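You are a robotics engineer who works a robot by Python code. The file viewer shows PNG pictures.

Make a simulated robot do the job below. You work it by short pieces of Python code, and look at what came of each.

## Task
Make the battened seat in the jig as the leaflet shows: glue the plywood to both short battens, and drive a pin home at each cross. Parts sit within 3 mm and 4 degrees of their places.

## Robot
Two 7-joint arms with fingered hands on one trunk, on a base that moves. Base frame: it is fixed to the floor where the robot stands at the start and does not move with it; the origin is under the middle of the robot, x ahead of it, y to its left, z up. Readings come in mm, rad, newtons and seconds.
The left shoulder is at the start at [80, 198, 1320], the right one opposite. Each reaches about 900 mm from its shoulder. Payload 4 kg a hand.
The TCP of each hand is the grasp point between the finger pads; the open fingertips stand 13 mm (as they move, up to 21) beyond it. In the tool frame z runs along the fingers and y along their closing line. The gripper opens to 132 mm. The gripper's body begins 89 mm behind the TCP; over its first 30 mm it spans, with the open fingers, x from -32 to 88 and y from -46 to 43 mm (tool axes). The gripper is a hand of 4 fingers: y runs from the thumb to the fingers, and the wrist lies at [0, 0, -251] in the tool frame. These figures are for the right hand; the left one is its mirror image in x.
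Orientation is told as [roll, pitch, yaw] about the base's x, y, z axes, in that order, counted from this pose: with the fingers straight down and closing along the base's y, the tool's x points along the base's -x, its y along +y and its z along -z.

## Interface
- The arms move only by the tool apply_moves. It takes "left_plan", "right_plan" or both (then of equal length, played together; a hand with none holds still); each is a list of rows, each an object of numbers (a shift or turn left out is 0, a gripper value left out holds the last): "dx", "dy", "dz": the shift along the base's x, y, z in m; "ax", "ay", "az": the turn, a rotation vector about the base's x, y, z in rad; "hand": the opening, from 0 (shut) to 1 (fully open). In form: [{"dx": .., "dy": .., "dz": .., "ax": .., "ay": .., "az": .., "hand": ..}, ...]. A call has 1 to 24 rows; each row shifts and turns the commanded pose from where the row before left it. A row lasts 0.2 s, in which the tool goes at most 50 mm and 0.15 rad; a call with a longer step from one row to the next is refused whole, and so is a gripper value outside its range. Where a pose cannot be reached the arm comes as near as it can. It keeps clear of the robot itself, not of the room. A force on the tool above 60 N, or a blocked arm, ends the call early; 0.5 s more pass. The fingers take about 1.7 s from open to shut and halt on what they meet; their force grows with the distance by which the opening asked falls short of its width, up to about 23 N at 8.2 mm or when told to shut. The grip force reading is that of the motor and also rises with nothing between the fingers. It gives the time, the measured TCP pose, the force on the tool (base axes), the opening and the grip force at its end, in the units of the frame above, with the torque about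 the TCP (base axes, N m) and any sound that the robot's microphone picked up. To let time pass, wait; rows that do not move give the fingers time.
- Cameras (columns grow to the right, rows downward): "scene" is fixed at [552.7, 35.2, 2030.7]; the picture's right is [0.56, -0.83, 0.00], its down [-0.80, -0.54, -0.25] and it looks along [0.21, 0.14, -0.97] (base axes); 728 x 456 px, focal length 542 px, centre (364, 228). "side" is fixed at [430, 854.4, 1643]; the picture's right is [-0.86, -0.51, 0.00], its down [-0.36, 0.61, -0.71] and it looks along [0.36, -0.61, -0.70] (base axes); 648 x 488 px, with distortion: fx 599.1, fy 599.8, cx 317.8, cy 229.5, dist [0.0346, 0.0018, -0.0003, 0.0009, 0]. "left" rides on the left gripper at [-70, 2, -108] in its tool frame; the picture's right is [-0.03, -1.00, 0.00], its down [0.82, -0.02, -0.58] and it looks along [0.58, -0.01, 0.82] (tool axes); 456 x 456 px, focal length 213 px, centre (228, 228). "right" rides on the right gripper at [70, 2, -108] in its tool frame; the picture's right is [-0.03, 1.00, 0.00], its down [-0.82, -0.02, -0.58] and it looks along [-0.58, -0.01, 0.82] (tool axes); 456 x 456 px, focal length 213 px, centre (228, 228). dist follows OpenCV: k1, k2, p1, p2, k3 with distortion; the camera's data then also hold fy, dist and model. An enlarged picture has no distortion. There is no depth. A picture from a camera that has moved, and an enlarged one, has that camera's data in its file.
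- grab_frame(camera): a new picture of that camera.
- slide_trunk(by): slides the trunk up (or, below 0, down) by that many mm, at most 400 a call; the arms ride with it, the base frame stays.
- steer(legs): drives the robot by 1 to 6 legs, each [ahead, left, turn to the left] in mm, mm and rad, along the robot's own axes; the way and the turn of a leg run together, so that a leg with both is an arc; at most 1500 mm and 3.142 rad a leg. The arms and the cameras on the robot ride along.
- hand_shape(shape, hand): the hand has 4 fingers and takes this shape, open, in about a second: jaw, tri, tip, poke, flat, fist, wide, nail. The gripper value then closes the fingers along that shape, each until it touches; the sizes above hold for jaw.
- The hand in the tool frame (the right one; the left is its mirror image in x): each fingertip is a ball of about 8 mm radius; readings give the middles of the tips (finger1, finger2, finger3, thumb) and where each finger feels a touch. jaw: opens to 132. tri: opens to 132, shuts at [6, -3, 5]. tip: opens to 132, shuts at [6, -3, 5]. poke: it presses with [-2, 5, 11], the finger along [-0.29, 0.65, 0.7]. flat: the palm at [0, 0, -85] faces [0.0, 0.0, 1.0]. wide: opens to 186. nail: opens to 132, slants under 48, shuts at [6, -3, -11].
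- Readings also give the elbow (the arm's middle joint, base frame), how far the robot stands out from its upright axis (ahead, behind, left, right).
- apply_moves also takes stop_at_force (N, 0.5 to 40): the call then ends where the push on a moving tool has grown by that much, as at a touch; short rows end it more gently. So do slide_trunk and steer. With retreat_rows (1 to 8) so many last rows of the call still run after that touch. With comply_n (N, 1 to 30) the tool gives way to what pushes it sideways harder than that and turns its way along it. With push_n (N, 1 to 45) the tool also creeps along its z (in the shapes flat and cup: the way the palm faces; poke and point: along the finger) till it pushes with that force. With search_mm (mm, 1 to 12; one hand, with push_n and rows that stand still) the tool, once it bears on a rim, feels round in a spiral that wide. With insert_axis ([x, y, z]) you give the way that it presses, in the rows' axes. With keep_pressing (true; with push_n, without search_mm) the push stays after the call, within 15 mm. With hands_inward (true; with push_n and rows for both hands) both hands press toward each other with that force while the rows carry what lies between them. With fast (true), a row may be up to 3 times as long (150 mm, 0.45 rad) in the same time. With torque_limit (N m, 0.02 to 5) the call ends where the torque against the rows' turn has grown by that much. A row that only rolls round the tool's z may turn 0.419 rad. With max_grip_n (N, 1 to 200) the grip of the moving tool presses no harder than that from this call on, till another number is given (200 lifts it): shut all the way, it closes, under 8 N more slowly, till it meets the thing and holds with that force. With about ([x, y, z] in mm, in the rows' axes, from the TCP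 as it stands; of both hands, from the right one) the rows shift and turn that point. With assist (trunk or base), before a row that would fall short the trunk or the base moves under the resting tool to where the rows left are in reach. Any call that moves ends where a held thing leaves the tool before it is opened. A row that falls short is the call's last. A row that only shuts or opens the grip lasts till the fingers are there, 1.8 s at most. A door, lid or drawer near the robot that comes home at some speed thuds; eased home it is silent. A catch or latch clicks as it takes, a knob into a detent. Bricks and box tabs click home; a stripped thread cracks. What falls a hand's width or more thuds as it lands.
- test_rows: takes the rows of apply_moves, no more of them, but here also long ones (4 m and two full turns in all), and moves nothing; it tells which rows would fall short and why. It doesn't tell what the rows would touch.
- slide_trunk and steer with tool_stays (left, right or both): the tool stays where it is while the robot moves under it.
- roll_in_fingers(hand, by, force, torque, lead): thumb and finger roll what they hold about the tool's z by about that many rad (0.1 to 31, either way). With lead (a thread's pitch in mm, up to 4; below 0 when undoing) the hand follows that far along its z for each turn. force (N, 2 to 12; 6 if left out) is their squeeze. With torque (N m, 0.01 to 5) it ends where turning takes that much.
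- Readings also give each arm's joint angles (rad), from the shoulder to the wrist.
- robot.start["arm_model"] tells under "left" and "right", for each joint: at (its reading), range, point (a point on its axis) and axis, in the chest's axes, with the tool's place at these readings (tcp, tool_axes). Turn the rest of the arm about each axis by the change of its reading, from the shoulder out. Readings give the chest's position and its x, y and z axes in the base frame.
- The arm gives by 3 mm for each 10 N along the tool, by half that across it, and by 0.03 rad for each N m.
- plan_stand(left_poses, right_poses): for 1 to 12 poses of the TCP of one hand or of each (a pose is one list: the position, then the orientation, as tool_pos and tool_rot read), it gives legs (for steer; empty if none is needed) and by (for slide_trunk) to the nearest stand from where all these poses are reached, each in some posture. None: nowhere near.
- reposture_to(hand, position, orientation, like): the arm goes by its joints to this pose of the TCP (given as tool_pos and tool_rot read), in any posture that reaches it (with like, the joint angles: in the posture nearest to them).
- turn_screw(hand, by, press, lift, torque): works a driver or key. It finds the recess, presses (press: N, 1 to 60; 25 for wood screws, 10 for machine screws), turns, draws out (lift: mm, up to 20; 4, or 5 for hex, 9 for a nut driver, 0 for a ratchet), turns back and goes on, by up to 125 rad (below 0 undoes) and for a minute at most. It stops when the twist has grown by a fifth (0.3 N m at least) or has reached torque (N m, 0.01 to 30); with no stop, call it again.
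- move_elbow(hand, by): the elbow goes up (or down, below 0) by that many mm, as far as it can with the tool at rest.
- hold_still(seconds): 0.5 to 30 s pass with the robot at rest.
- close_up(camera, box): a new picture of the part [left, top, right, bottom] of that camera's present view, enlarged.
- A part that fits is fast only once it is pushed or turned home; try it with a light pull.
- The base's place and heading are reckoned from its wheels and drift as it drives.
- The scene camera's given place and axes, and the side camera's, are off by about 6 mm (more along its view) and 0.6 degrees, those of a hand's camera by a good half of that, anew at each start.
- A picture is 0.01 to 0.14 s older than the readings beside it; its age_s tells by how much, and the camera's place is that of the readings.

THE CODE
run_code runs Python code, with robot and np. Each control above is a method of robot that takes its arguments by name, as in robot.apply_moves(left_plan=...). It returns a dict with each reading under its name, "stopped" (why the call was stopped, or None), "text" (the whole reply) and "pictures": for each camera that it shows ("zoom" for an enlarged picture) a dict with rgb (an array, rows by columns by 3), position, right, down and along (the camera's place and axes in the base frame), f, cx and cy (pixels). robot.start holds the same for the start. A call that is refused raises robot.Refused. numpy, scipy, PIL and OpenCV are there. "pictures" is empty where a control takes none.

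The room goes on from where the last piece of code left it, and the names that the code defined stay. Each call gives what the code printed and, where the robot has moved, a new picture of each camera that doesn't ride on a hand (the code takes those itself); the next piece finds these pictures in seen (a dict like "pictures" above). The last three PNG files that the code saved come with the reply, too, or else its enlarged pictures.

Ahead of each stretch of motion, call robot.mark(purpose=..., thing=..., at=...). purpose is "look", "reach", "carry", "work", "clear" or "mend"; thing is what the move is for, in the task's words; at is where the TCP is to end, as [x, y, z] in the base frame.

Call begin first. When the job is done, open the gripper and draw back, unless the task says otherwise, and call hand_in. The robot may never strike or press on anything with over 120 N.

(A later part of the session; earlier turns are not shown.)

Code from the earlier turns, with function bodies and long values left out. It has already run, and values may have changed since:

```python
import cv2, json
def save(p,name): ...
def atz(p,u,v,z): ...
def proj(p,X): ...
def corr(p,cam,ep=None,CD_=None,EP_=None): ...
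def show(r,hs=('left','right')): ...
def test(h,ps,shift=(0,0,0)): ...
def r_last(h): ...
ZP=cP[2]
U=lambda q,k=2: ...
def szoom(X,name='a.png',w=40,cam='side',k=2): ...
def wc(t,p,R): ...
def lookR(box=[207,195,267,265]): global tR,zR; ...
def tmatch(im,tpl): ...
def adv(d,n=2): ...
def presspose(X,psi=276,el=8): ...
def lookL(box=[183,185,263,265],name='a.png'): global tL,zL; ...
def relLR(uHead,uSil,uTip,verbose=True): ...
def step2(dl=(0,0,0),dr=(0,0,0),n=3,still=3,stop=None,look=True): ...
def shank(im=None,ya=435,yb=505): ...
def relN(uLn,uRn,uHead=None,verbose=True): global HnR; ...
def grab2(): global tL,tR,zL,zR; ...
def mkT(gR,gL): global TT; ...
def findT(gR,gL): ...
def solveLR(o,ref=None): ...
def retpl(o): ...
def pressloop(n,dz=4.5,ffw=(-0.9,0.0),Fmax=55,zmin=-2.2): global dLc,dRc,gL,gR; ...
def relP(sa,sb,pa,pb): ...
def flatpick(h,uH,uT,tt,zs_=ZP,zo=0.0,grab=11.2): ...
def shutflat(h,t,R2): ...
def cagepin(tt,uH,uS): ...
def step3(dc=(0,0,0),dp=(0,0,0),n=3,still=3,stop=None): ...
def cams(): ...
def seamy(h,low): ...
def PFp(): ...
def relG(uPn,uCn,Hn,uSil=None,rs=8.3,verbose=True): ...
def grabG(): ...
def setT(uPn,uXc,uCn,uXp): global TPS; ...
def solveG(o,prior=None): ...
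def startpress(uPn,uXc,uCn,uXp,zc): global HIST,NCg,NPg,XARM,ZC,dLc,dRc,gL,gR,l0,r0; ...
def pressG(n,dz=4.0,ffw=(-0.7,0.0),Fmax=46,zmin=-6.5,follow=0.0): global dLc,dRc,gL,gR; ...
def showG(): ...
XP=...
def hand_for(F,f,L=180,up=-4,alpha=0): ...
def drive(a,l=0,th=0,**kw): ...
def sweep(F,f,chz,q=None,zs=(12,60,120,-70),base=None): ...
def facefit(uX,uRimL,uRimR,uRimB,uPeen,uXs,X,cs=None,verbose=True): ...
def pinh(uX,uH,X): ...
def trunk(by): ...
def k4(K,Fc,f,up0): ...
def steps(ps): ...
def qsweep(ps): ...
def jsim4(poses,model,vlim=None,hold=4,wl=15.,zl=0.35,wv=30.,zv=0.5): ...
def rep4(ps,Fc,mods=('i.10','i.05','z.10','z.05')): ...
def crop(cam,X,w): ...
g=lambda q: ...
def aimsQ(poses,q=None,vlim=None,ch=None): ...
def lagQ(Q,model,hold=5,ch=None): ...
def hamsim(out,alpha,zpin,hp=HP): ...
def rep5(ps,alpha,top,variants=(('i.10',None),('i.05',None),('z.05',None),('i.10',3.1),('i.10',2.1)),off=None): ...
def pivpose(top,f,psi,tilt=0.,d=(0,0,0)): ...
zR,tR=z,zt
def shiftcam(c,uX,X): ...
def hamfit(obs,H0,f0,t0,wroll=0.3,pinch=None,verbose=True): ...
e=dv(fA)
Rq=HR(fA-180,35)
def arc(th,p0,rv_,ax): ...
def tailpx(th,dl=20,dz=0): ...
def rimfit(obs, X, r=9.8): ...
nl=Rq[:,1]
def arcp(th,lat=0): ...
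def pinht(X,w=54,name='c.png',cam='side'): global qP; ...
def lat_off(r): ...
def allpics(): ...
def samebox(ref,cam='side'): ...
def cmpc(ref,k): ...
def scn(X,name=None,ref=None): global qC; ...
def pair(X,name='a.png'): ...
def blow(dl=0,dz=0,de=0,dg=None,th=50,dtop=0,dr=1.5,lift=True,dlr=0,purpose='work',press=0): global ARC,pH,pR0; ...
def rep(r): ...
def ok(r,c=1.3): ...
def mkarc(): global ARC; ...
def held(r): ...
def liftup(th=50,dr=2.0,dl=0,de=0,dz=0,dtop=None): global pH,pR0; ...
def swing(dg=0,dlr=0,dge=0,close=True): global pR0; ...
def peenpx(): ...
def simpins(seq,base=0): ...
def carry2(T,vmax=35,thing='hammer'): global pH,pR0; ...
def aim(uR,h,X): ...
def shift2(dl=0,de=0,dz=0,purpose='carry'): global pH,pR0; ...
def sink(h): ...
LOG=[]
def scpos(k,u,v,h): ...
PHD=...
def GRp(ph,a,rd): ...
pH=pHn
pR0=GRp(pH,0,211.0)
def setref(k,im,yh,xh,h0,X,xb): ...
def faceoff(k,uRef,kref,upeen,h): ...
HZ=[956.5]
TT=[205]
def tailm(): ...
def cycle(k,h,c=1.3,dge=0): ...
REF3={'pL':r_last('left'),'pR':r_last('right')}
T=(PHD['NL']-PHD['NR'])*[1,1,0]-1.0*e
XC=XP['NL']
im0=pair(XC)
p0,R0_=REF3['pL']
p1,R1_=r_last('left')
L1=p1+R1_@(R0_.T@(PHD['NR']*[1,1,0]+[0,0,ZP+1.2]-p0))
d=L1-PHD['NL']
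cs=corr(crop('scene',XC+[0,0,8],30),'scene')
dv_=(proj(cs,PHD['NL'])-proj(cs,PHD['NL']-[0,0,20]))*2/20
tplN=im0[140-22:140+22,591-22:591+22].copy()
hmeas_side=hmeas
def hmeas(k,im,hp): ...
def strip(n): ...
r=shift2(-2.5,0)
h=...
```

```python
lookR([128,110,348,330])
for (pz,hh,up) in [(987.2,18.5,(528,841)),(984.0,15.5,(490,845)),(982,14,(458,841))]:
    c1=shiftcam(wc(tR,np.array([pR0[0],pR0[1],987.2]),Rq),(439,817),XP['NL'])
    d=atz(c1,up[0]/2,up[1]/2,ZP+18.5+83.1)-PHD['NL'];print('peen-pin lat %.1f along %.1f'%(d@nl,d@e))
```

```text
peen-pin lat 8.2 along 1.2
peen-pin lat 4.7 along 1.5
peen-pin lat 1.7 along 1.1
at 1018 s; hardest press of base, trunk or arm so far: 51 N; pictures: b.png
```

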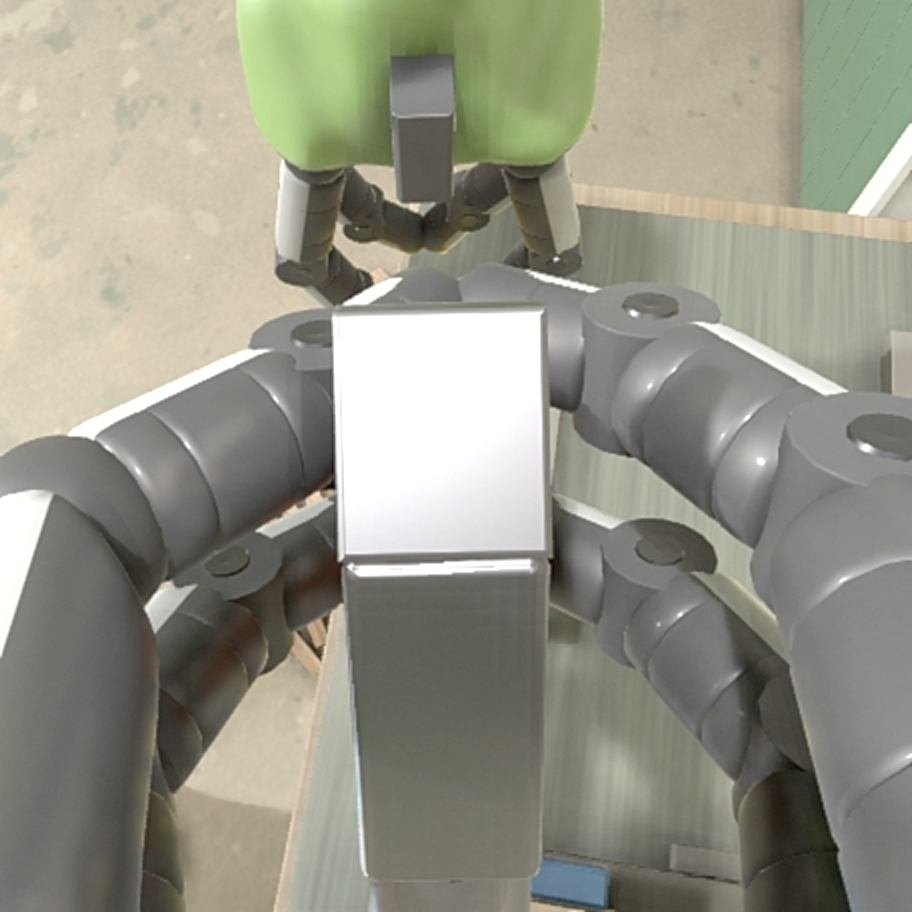

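```python
h=14.0;SEQ=[14.0,11.2,9.4,7.95,6.7,5.25,4.04,2.95,1.85,1.2]
for i in range(5):
    hm=cycle('NL',SEQ[i],c=-1.0)
    if hm is None or abs(LOG[-1][3]+1)>4 or abs(hm-SEQ[i+1])>2: break
strip(5)
```

```text
swing t 1023.0 None thud off 0.8 sep 27.8 F [-0.4, 0.7, -0.8]
t 1024.7 stopped None heard None off 0.5 sep 28.4 FR [-0.1, 0.8, -2.5] FL [0.1, 0.9, 1.3] tail (230, 398) 
 Rtips [[-18.2, 14.7, 4.7], [-18.0, -13.7, 4.2]] Rtouch [[-17.8, 10.1, 4.5], [-17.7, -7.8, 4.4]] Ltips [[18.2, 9.4, 3.5], [17.7, -13.1, 4.1]] Ltouch [[18.4, 7.2, 6.7], [18.5, -10.7, 5.4]]
   == NL h 14.0 -> (10.41, -2.9, 0.81)
swing t 1029.3 None thud off -1.4 sep 29.0 F [-0.5, 1.1, -1.2]
t 1030.8 stopped None heard None off -0.2 sep 26.6 FR [0.6, 0.1, -5.4] FL [-0.2, -0.6, 2.0] tail (236, 398) 
 Rtips [[-17.8, 13.1, 5.6], [-17.7, -13.5, 6.0]] Rtouch [[-17.8, 7.7, 5.7], [-18.3, -9.9, 5.2]] Ltips [[18.2, 9.4, 3.5], [17.7, -13.1, 4.1]] Ltouch [[19.2, 6.7, 6.1], [18.5, -11.1, 7.0]]
   == NL h 11.2 -> (9.96, -5.3, 0.74)
swing t 1036.2 None thud off -0.2 sep 28.8 F [0.3, 0.8, -1.1]
t 1037.7 stopped None heard None off -0.6 sep 27.6 FR [-0.3, -1.1, -0.6] FL [0.0, 0.8, -0.4] tail (230, 396) 
 Rtips [[-18.1, 13.2, 5.6], [-17.2, -14.4, 4.6]] Rtouch [[-17.5, 8.8, 4.5], [-18.6, -9.9, 5.2]] Ltips [[18.2, 9.4, 3.5], [17.7, -13.1, 4.1]] Ltouch [[18.1, 7.0, 6.2], [18.7, -10.8, 6.7]]
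   == NL h 9.4 -> (7.23, -4.6, 0.89)
swing t 1042.2 None thud off -1.6 sep 27.8 F [-0.4, 1.5, -0.5]
t 1043.8 stopped None heard None off -1.6 sep 27.8 FR [0.9, -1.2, -2.7] FL [-0.7, 0.7, -0.1] tail (226, 396) 
 Rtips [[-18.6, 12.3, 3.6], [-17.9, -15.5, 5.4]] Rtouch [[-17.6, 7.0, 3.5], [-17.5, -11.8, 4.6]] Ltips [[18.2, 9.4, 3.5], [17.7, -13.1, 4.1]] Ltouch [[18.3, 6.8, 5.6], [17.4, -10.8, 6.7]]
   == NL h 8.0 -> (5.9, -4.8, 0.83)
swing t 1051.8 None thud off 0.8 sep 27.5 F [-0.3, 1.3, -1.6]
t 1053.3 stopped None heard None off 0.6 sep 27.9 FR [0.2, -1.0, -3.6] FL [0.9, 0.7, -0.1] tail (234, 396) 
 Rtips [[-18.1, 14.6, 4.3], [-17.8, -13.3, 4.3]] Rtouch [[-17.6, 9.2, 4.6], [-18.1, -8.3, 5.0]] Ltips [[17.8, 9.2, 3.3], [17.7, -13.1, 4.1]] Ltouch [[17.9, 7.4, 5.8], [18.1, -11.4, 5.8]]
   == NL h 6.7 -> (4.96, -7.1, 0.73)
at 1053 s; hardest press of base, trunk or arm so far: 51 N; pictures: scene, side, a.png
```

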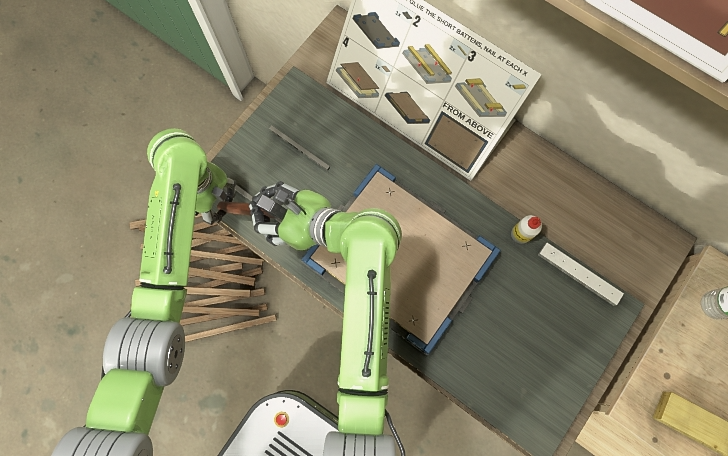

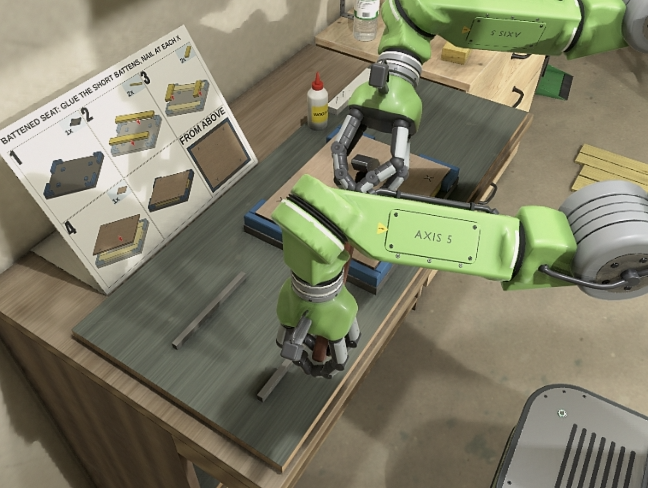

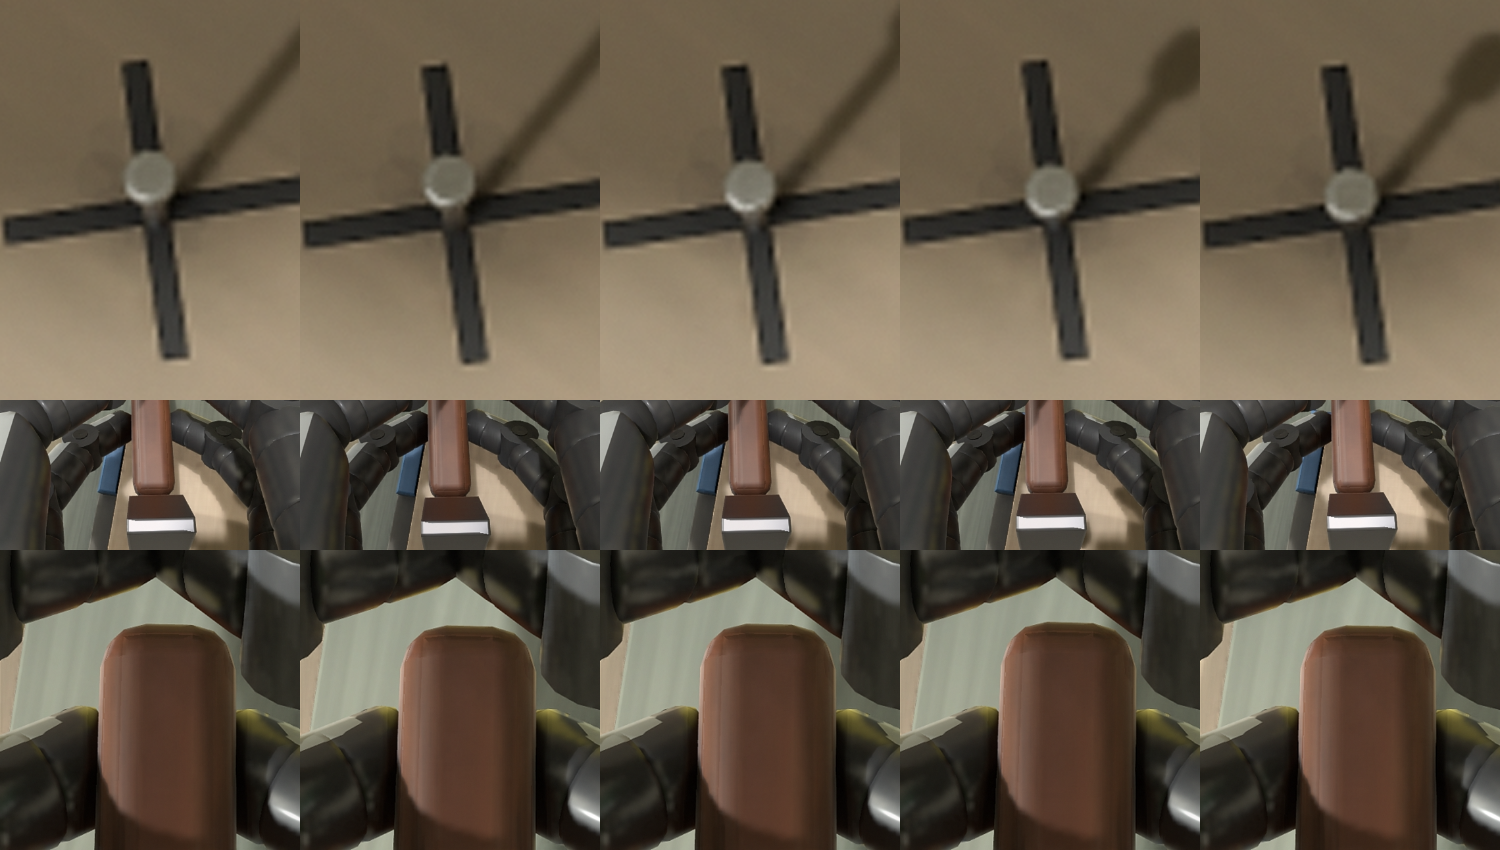

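```python
def shad(im):
    g=cv2.GaussianBlur(im[:,400:,1].astype(float),(0,0),2);b=np.array([204,214.]);d=np.array([145,-178.]);d/=np.linalg.norm(d);n=np.array([-d[1],d[0]])
    s=np.arange(30,262);P=lambda o:ndi.map_coordinates(g,[(b[1]+s*d[1]+o*n[1]),(b[0]+s*d[0]+o*n[0])],order=1,mode='nearest')
    p=P(0);dp=np.diff(ndi.gaussian_filter1d(p,2));i=np.argmax(dp[8:])+8;return round(float((s[i]-30)/28.2),1)
import scipy.ndimage as ndi
print([shad(l[4]) for l in LOG[-3:]])
h=7.4
for i in range(4):
    hm=cycle('NL',h,c=-1.0);hs_=shad(LOG[-1][4]);print('  shadow',hs_)
    if hm is None or abs(LOG[-1][3]+1)>4: break
    h=float(np.clip(hs_,h-2,h-0.5))
save(np.hstack([l[4][:,400:] for l in LOG[-4:]]),'a.png')
```

```text
[0.6, 7.3, 7.2]
swing t 1058.3 None thud off -1.2 sep 27.8 F [-0.2, 0.7, -0.9]
t 1059.8 stopped None heard None off -1.3 sep 27.6 FR [-0.8, 0.1, -4.0] FL [-0.2, 0.7, 0.8] tail (246, 396) 
 Rtips [[-17.6, 12.5, 3.4], [-17.8, -15.1, 3.7]] Rtouch [[-17.5, 8.1, 5.1], [-18.1, -10.2, 3.3]] Ltips [[18.5, 9.3, 4.8], [17.7, -13.1, 4.1]] Ltouch [[18.6, 7.1, 5.7], [19.4, -11.0, 5.7]]
   == NL h 7.4 -> (3.01, -6.2, 0.88)
  shadow 5.9
swing t 1064.6 None thud off -3.9 sep 27.9 F [0.6, 1.2, -1.2]
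t 1066.1 stopped None heard None off -3.9 sep 27.9 FR [0.5, -1.1, -3.0] FL [-0.1, 1.2, 1.2] tail (248, 394) 
 Rtips [[-17.9, 10.1, 5.4], [-18.2, -17.8, 4.6]] Rtouch [[-17.9, 4.7, 4.9], [-18.4, -13.3, 5.3]] Ltips [[17.9, 10.3, 4.3], [17.7, -13.1, 4.1]] Ltouch [[19.0, 6.7, 6.5], [18.3, -11.2, 6.9]]
   == NL h 5.9 -> (1.58, -5.6, 0.92)
  shadow 3.9
swing t 1071.4 None thud off 1.4 sep 26.1 F [-1.0, 1.8, -0.6]
t 1073.0 stopped None heard None off 1.4 sep 26.1 FR [0.7, -0.2, -2.2] FL [-0.2, 1.3, -1.2] tail (254, 396) 
 Rtips [[-18.4, 14.4, 5.8], [-17.9, -11.7, 3.8]] Rtouch [[-18.9, 11.3, 3.8], [-18.3, -7.1, 3.7]] Ltips [[17.8, 8.5, 3.6], [17.7, -13.1, 4.1]] Ltouch [[17.5, 6.4, 6.0], [18.9, -11.2, 5.3]]
   == NL h 3.9 -> (0.77, -8.1, 0.74)
  shadow 3.7
swing t 1078.0 None thud off -0.3 sep 28.3 F [-0.3, 0.6, -0.6]
t 1079.6 stopped None heard None off -0.5 sep 27.9 FR [0.0, -1.3, -2.2] FL [-0.7, 2.1, -1.1] tail (262, 394) 
 Rtips [[-18.3, 13.4, 4.1], [-18.1, -14.5, 3.7]] Rtouch [[-17.7, 8.5, 4.0], [-18.2, -8.7, 3.9]] Ltips [[18.8, 8.5, 4.9], [17.7, -13.1, 4.1]] Ltouch [[18.1, 7.3, 5.9], [19.0, -10.9, 6.2]]
   == NL h 3.4 -> (-0.28, -7.5, 0.83)
  shadow 3.2
at 1080 s; hardest press of base, trunk or arm so far: 51 N; pictures: scene, side, a.png
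```

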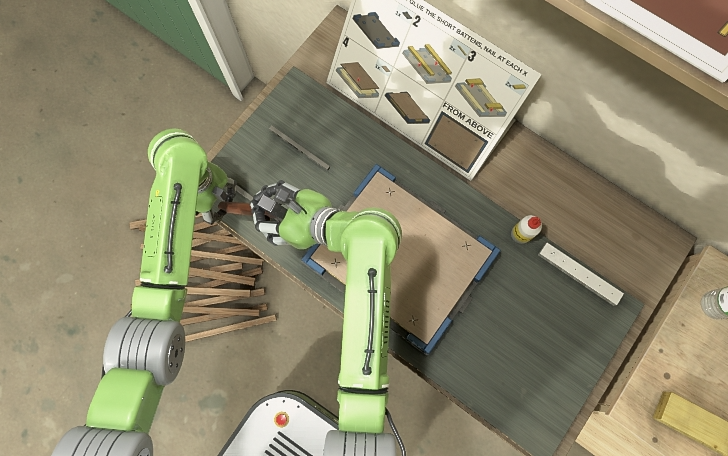

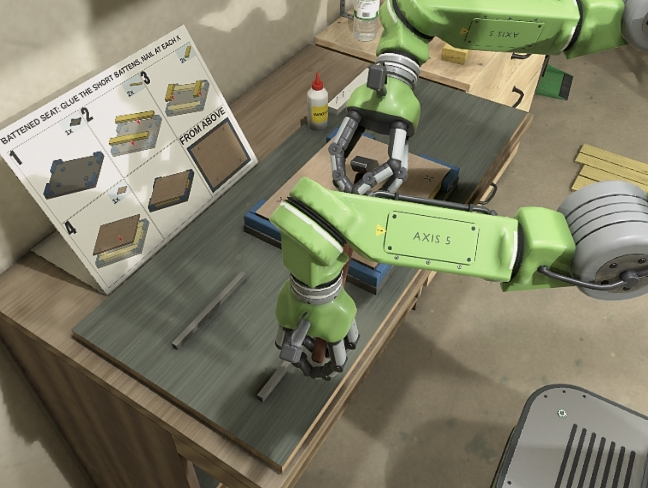

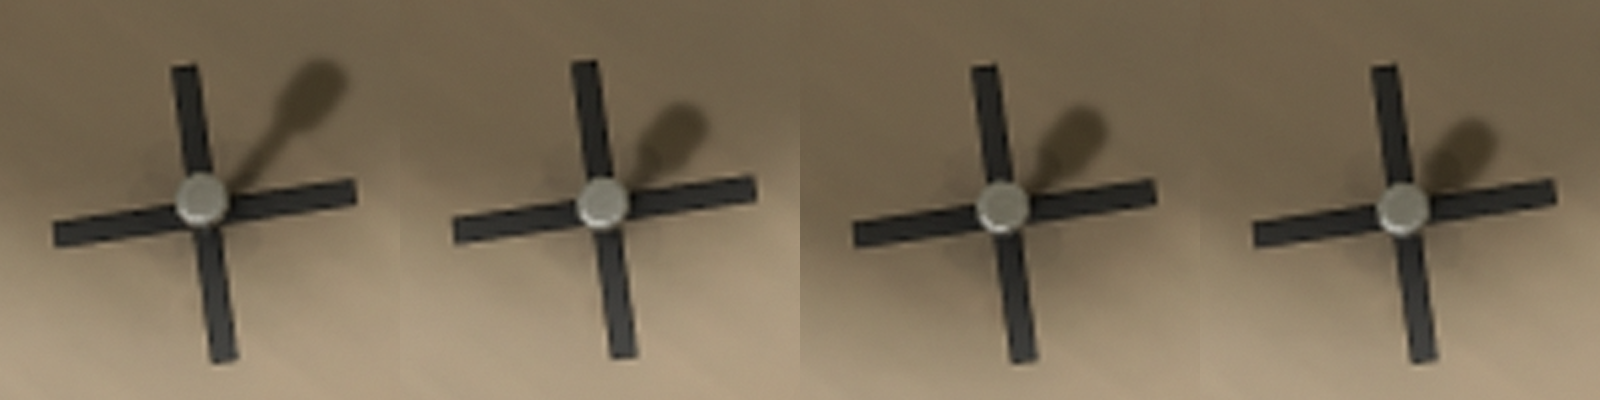

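```python
h=3.2
for i in range(2):
    hm=cycle('NL',h,c=-1.0);hs_=shad(LOG[-1][4]);print('  shadow',hs_)
    if hm is None or abs(LOG[-1][3]+1)>4: break
    h=float(np.clip(hs_,h-2,h-0.5))
save(np.hstack([l[4][:,400:] for l in LOG[-3:]]),'a.png');save(np.hstack([cv2.resize(l[5],None,fx=2,fy=2) [:,250:700] for l in LOG[-3:]]),'b.png')
```

```text
swing t 1084.3 None thud off -0.3 sep 27.4 F [0.1, 0.3, -0.1]
t 1085.8 stopped None heard None off -0.3 sep 27.4 FR [-0.2, -2.1, -0.4] FL [-1.1, 2.5, -1.7] tail (252, 394) 
 Rtips [[-18.2, 13.4, 5.2], [-17.7, -14.0, 4.8]] Rtouch [[-17.8, 8.2, 5.1], [-18.3, -9.4, 4.8]] Ltips [[17.1, 8.8, 3.9], [17.7, -13.1, 4.1]] Ltouch [[19.1, 7.3, 6.8], [17.7, -10.8, 6.0]]
   == NL h 3.2 -> (-0.97, -7.8, 0.79)
  shadow 1.5
swing t 1090.6 None thud off -0.5 sep 27.9 F [-0.8, 1.5, -1.5]
t 1092.2 stopped None heard None off -0.5 sep 27.9 FR [0.3, -0.8, -2.6] FL [-1.0, 1.5, 0.2] tail (234, 394) 
 Rtips [[-18.2, 13.4, 5.2], [-18.4, -14.5, 3.6]] Rtouch [[-18.8, 8.9, 4.2], [-17.9, -8.6, 3.7]] Ltips [[17.1, 8.8, 3.9], [17.7, -13.1, 4.1]] Ltouch [[18.0, 6.9, 6.4], [18.2, -11.0, 7.6]]
   == NL h 1.5 -> (-2.3, -7.9, 0.8)
  shadow 1.3
at 1092 s; hardest press of base, trunk or arm so far: 51 N; pictures: scene, side, a.png, b.png
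```

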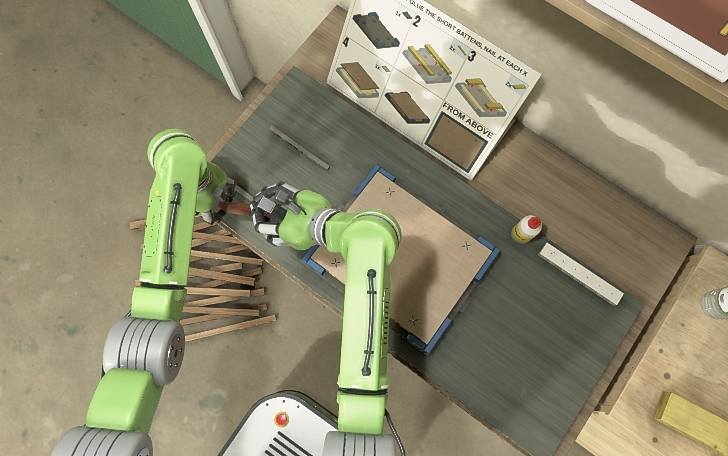

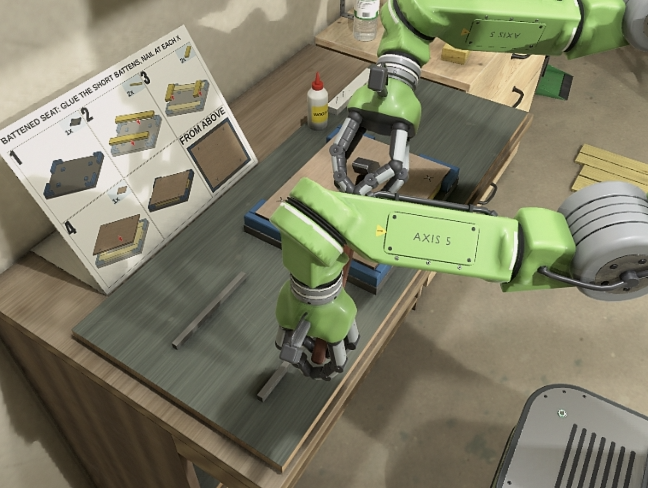

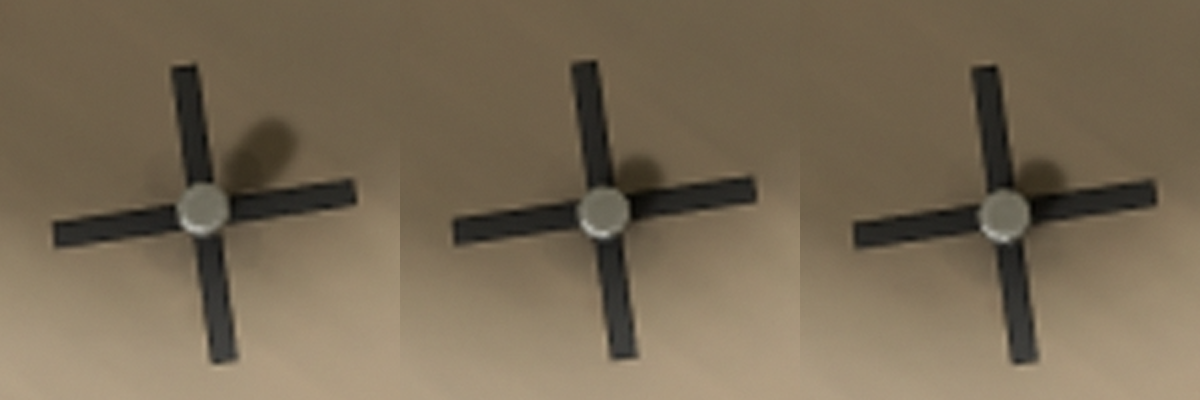

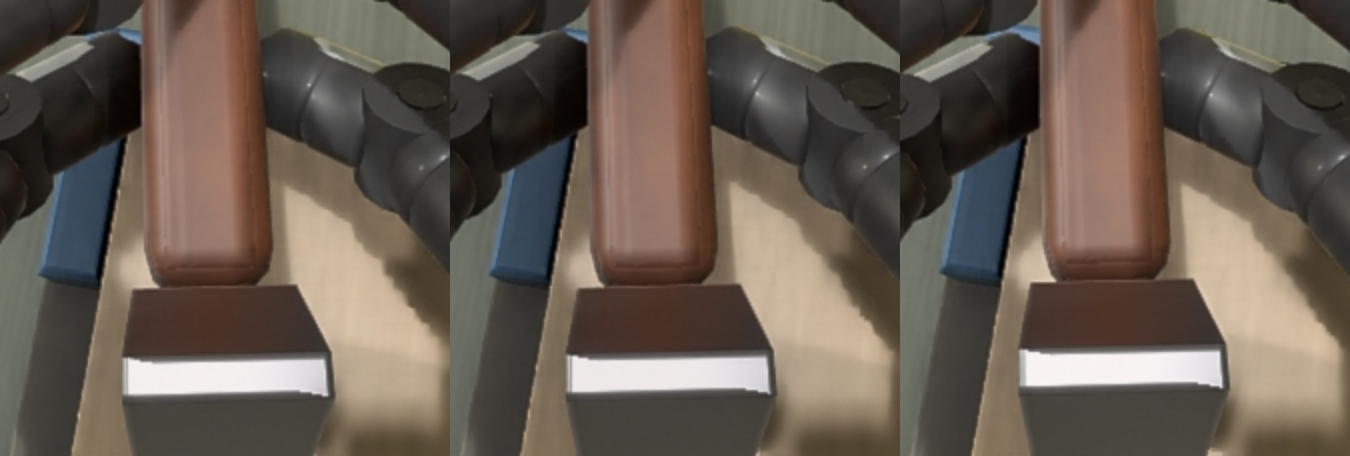

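```python
hm=cycle('NL',1.7,c=-1.0);hs_=shad(LOG[-1][4]);print('  shadow',hs_)
save(np.hstack([cv2.resize(l[4][40:380,430:780],None,fx=1.5,fy=1.5) for l in LOG[-3:]]),'a.png')
q_=szoom(np.array([735,250,897.]),'b.png',w=60)
```

```text
swing t 1096.8 None thud off -2.0 sep 28.3 F [0.4, 0.9, -0.4]
t 1098.5 stopped None heard None off -1.8 sep 27.8 FR [0.6, -2.5, -2.4] FL [-0.2, 1.1, 0.3] tail (230, 394) 
 Rtips [[-17.5, 12.1, 3.9], [-18.0, -15.7, 4.4]] Rtouch [[-18.3, 6.2, 4.3], [-18.1, -11.3, 4.3]] Ltips [[17.1, 8.8, 3.9], [17.7, -13.1, 4.1]] Ltouch [[19.1, 7.1, 5.8], [18.4, -11.1, 6.8]]
   == NL h 1.7 -> (-3.08, -7.8, 0.91)
  shadow 1.0
at 1098 s; hardest press of base, trunk or arm so far: 51 N; pictures: scene, side, a.png, b.png
```

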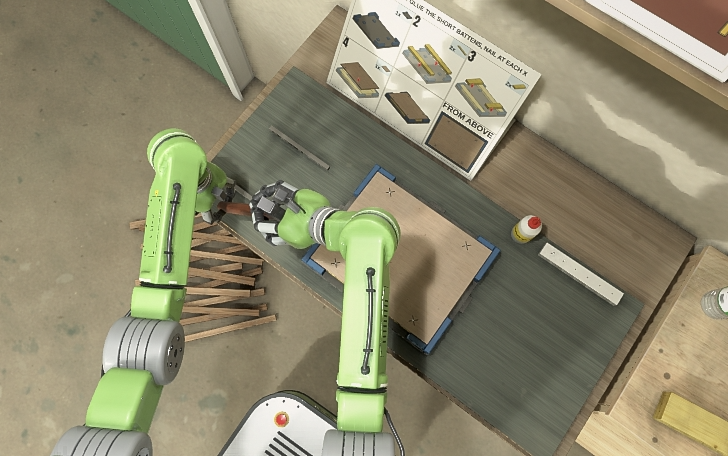

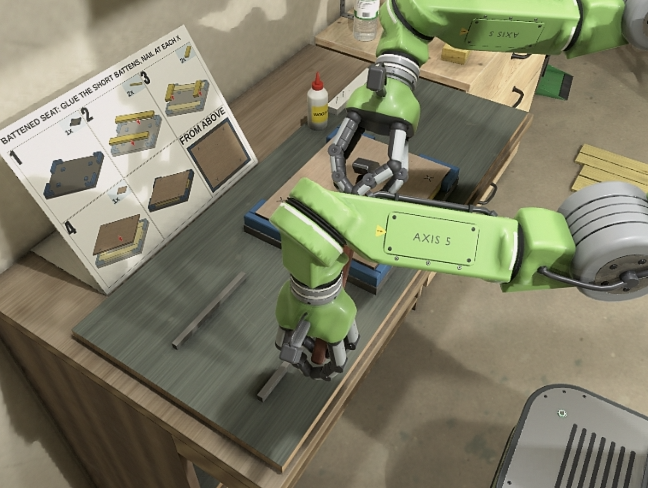

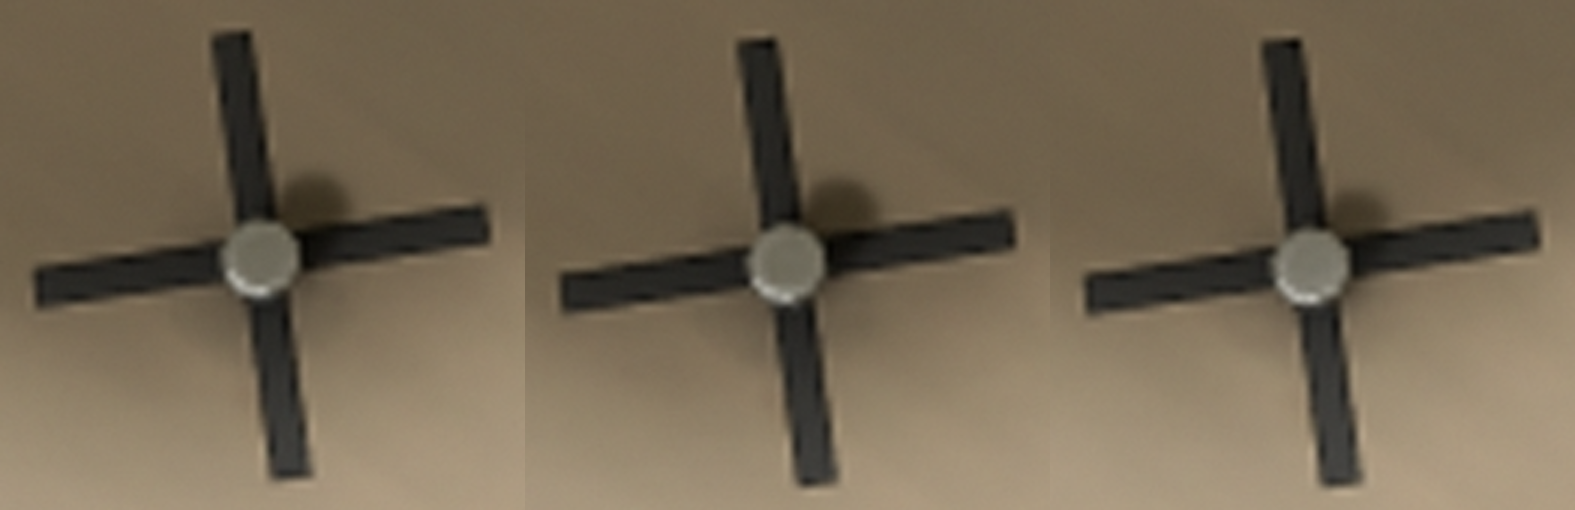

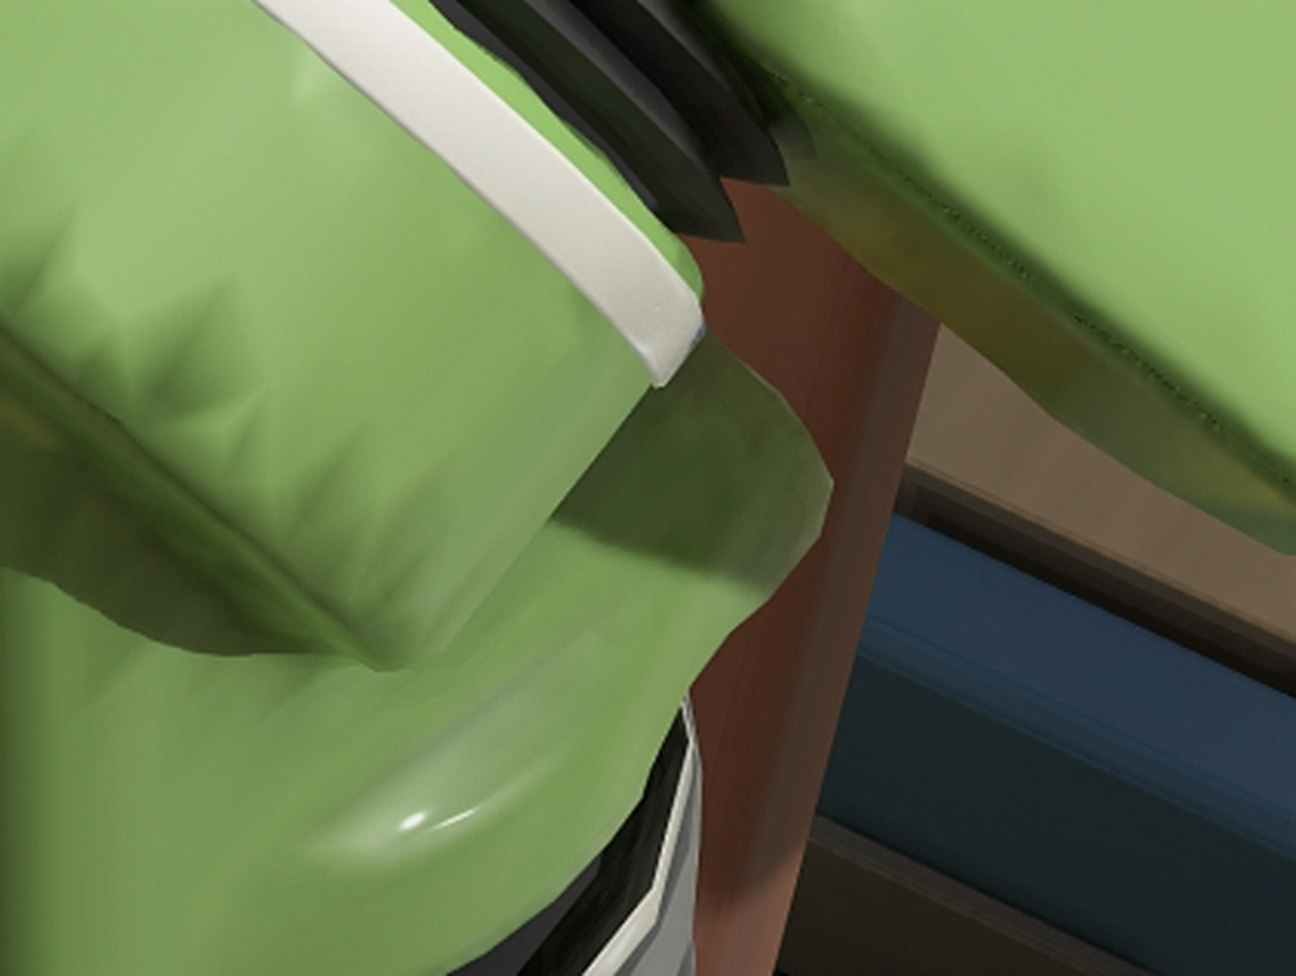

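```python
def nrm(a):
    a=a.astype(float);return np.clip(a/np.percentile(a[...,1],70)*150,0,255).astype(np.uint8)
A=[];B=[]
for k in('FL','FR','NR','NL'):
    im=pair(XP[k]);A.append(cv2.resize(nrm(im[115:315,500:700]),None,fx=2,fy=2,interpolation=cv2.INTER_CUBIC));B.append(cv2.resize(nrm(im[160:360,90:290]),None,fx=2,fy=2,interpolation=cv2.INTER_CUBIC))
save(np.vstack([np.hstack(A),np.hstack(B)]),'a.png')
```

```text
at 1098 s; hardest press of base, trunk or arm so far: 51 N; pictures: a.png
```

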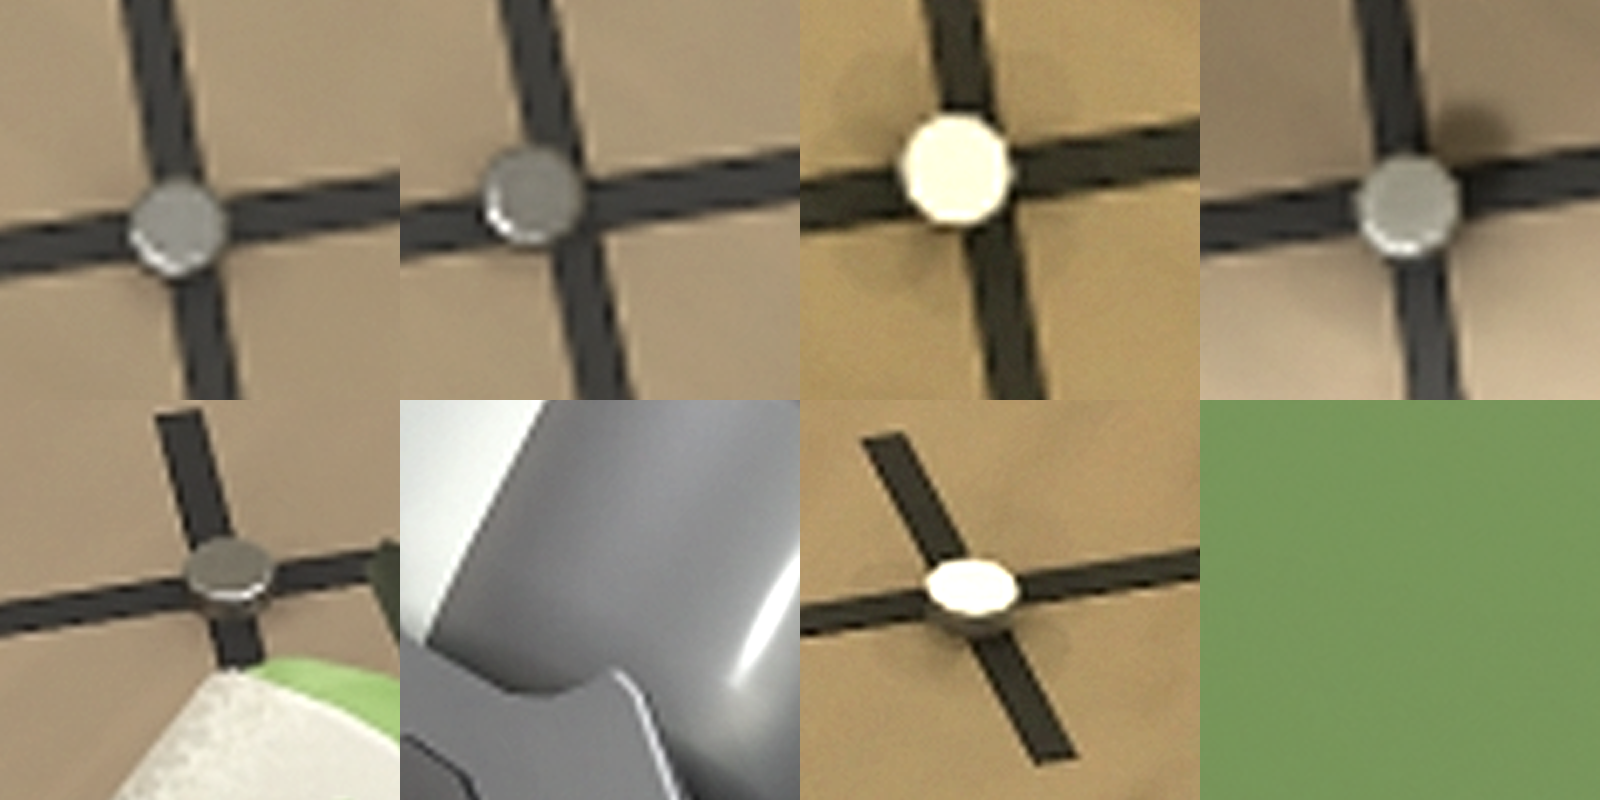

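```python
def edge(im):
    a=im[:,400:].astype(float);m=cv2.GaussianBlur(a[...,2]-0.72*a[...,0],(0,0),1.5);g=cv2.GaussianBlur(a[...,1],(0,0),1.2)
    sub=((a[...,2]/(a[...,0]+1)>0.78)&(a[...,1]>85))[150:260,160:250];ys,xs=np.nonzero(sub);c=np.array([xs.mean()+160,ys.mean()+150]);rad=np.sqrt(len(xs)/np.pi)
    d=np.array([145,-178.]);d/=np.linalg.norm(d);s=np.arange(32,200,.5);p=ndi.map_coordinates(g,[c[1]+s*d[1],c[0]+s*d[0]],order=1)
    i=np.argmax(np.gradient(ndi.gaussian_filter1d(p,4))[10:])+10
    return c.round(1),round(rad,1),s[i],'h',round((s[i]-26)/(28.2-1.8),2)
for l in LOG[-7:]: print(edge(l[4]))
print(edge(pair(XP['NL'])))
```

```text
(array([200.2, 199.8]), np.float64(25.5), np.float64(180.5), 'h', np.float64(5.85))
(array([201.5, 203.6]), np.float64(25.6), np.float64(129.0), 'h', np.float64(3.9))
(array([201.3, 207.6]), np.float64(25.3), np.float64(131.0), 'h', np.float64(3.98))
(array([201.7, 209.7]), np.float64(25.4), np.float64(117.5), 'h', np.float64(3.47))
(array([202.5, 213.3]), np.float64(25.0), np.float64(71.5), 'h', np.float64(1.72))
(array([203.3, 216.8]), np.float64(25.2), np.float64(72.0), 'h', np.float64(1.74))
(array([202.9, 218.7]), np.float64(25.2), np.float64(64.0), 'h', np.float64(1.44))
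(array([202.9, 218.7]), np.float64(25.2), np.float64(63.5), 'h', np.float64(1.42))
at 1098 s; hardest press of base, trunk or arm so far: 51 N; pictures: 2935_zoom.png, 2937_zoom.png
```

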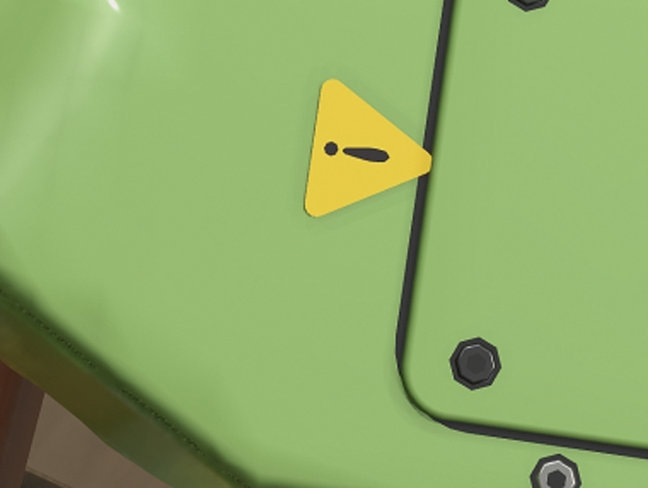

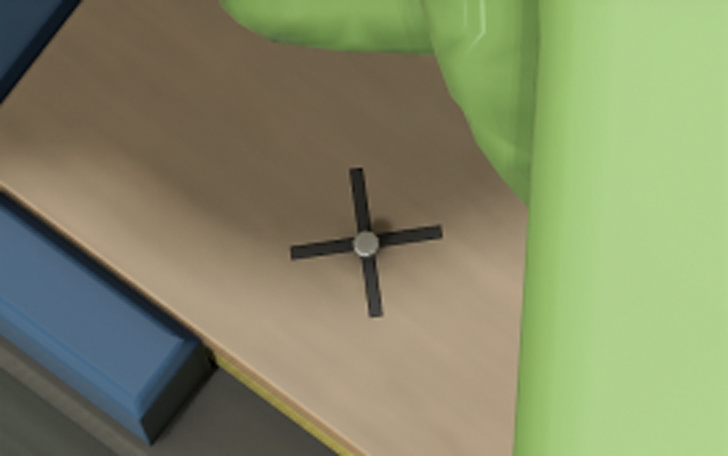

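```python
hm=cycle('NL',1.4,c=-1.0);print(edge(LOG[-1][4]))
save(np.hstack([cv2.resize(l[4][40:380,430:780],None,fx=1.5,fy=1.5) for l in LOG[-3:]]),'a.png')
```

```text
swing t 1103.6 None thud off -0.9 sep 27.2 F [0.5, 1.3, -0.7]
t 1105.2 stopped None heard None off -0.9 sep 27.2 FR [0.0, -2.5, -0.6] FL [0.0, 2.3, -1.5] tail (238, 392) 
 Rtips [[-17.7, 12.7, 4.7], [-18.6, -14.5, 4.4]] Rtouch [[-17.8, 7.7, 4.0], [-18.4, -9.7, 3.8]] Ltips [[18.1, 9.5, 3.8], [17.7, -13.1, 4.1]] Ltouch [[17.6, 7.4, 6.2], [18.6, -11.6, 5.6]]
   == NL h 1.4 -> (-3.12, -8.5, 0.83)
(array([202.6, 219. ]), np.float64(25.1), np.float64(60.0), 'h', np.float64(1.29))
at 1105 s; hardest press of base, trunk or arm so far: 51 N; pictures: scene, side, a.png
```

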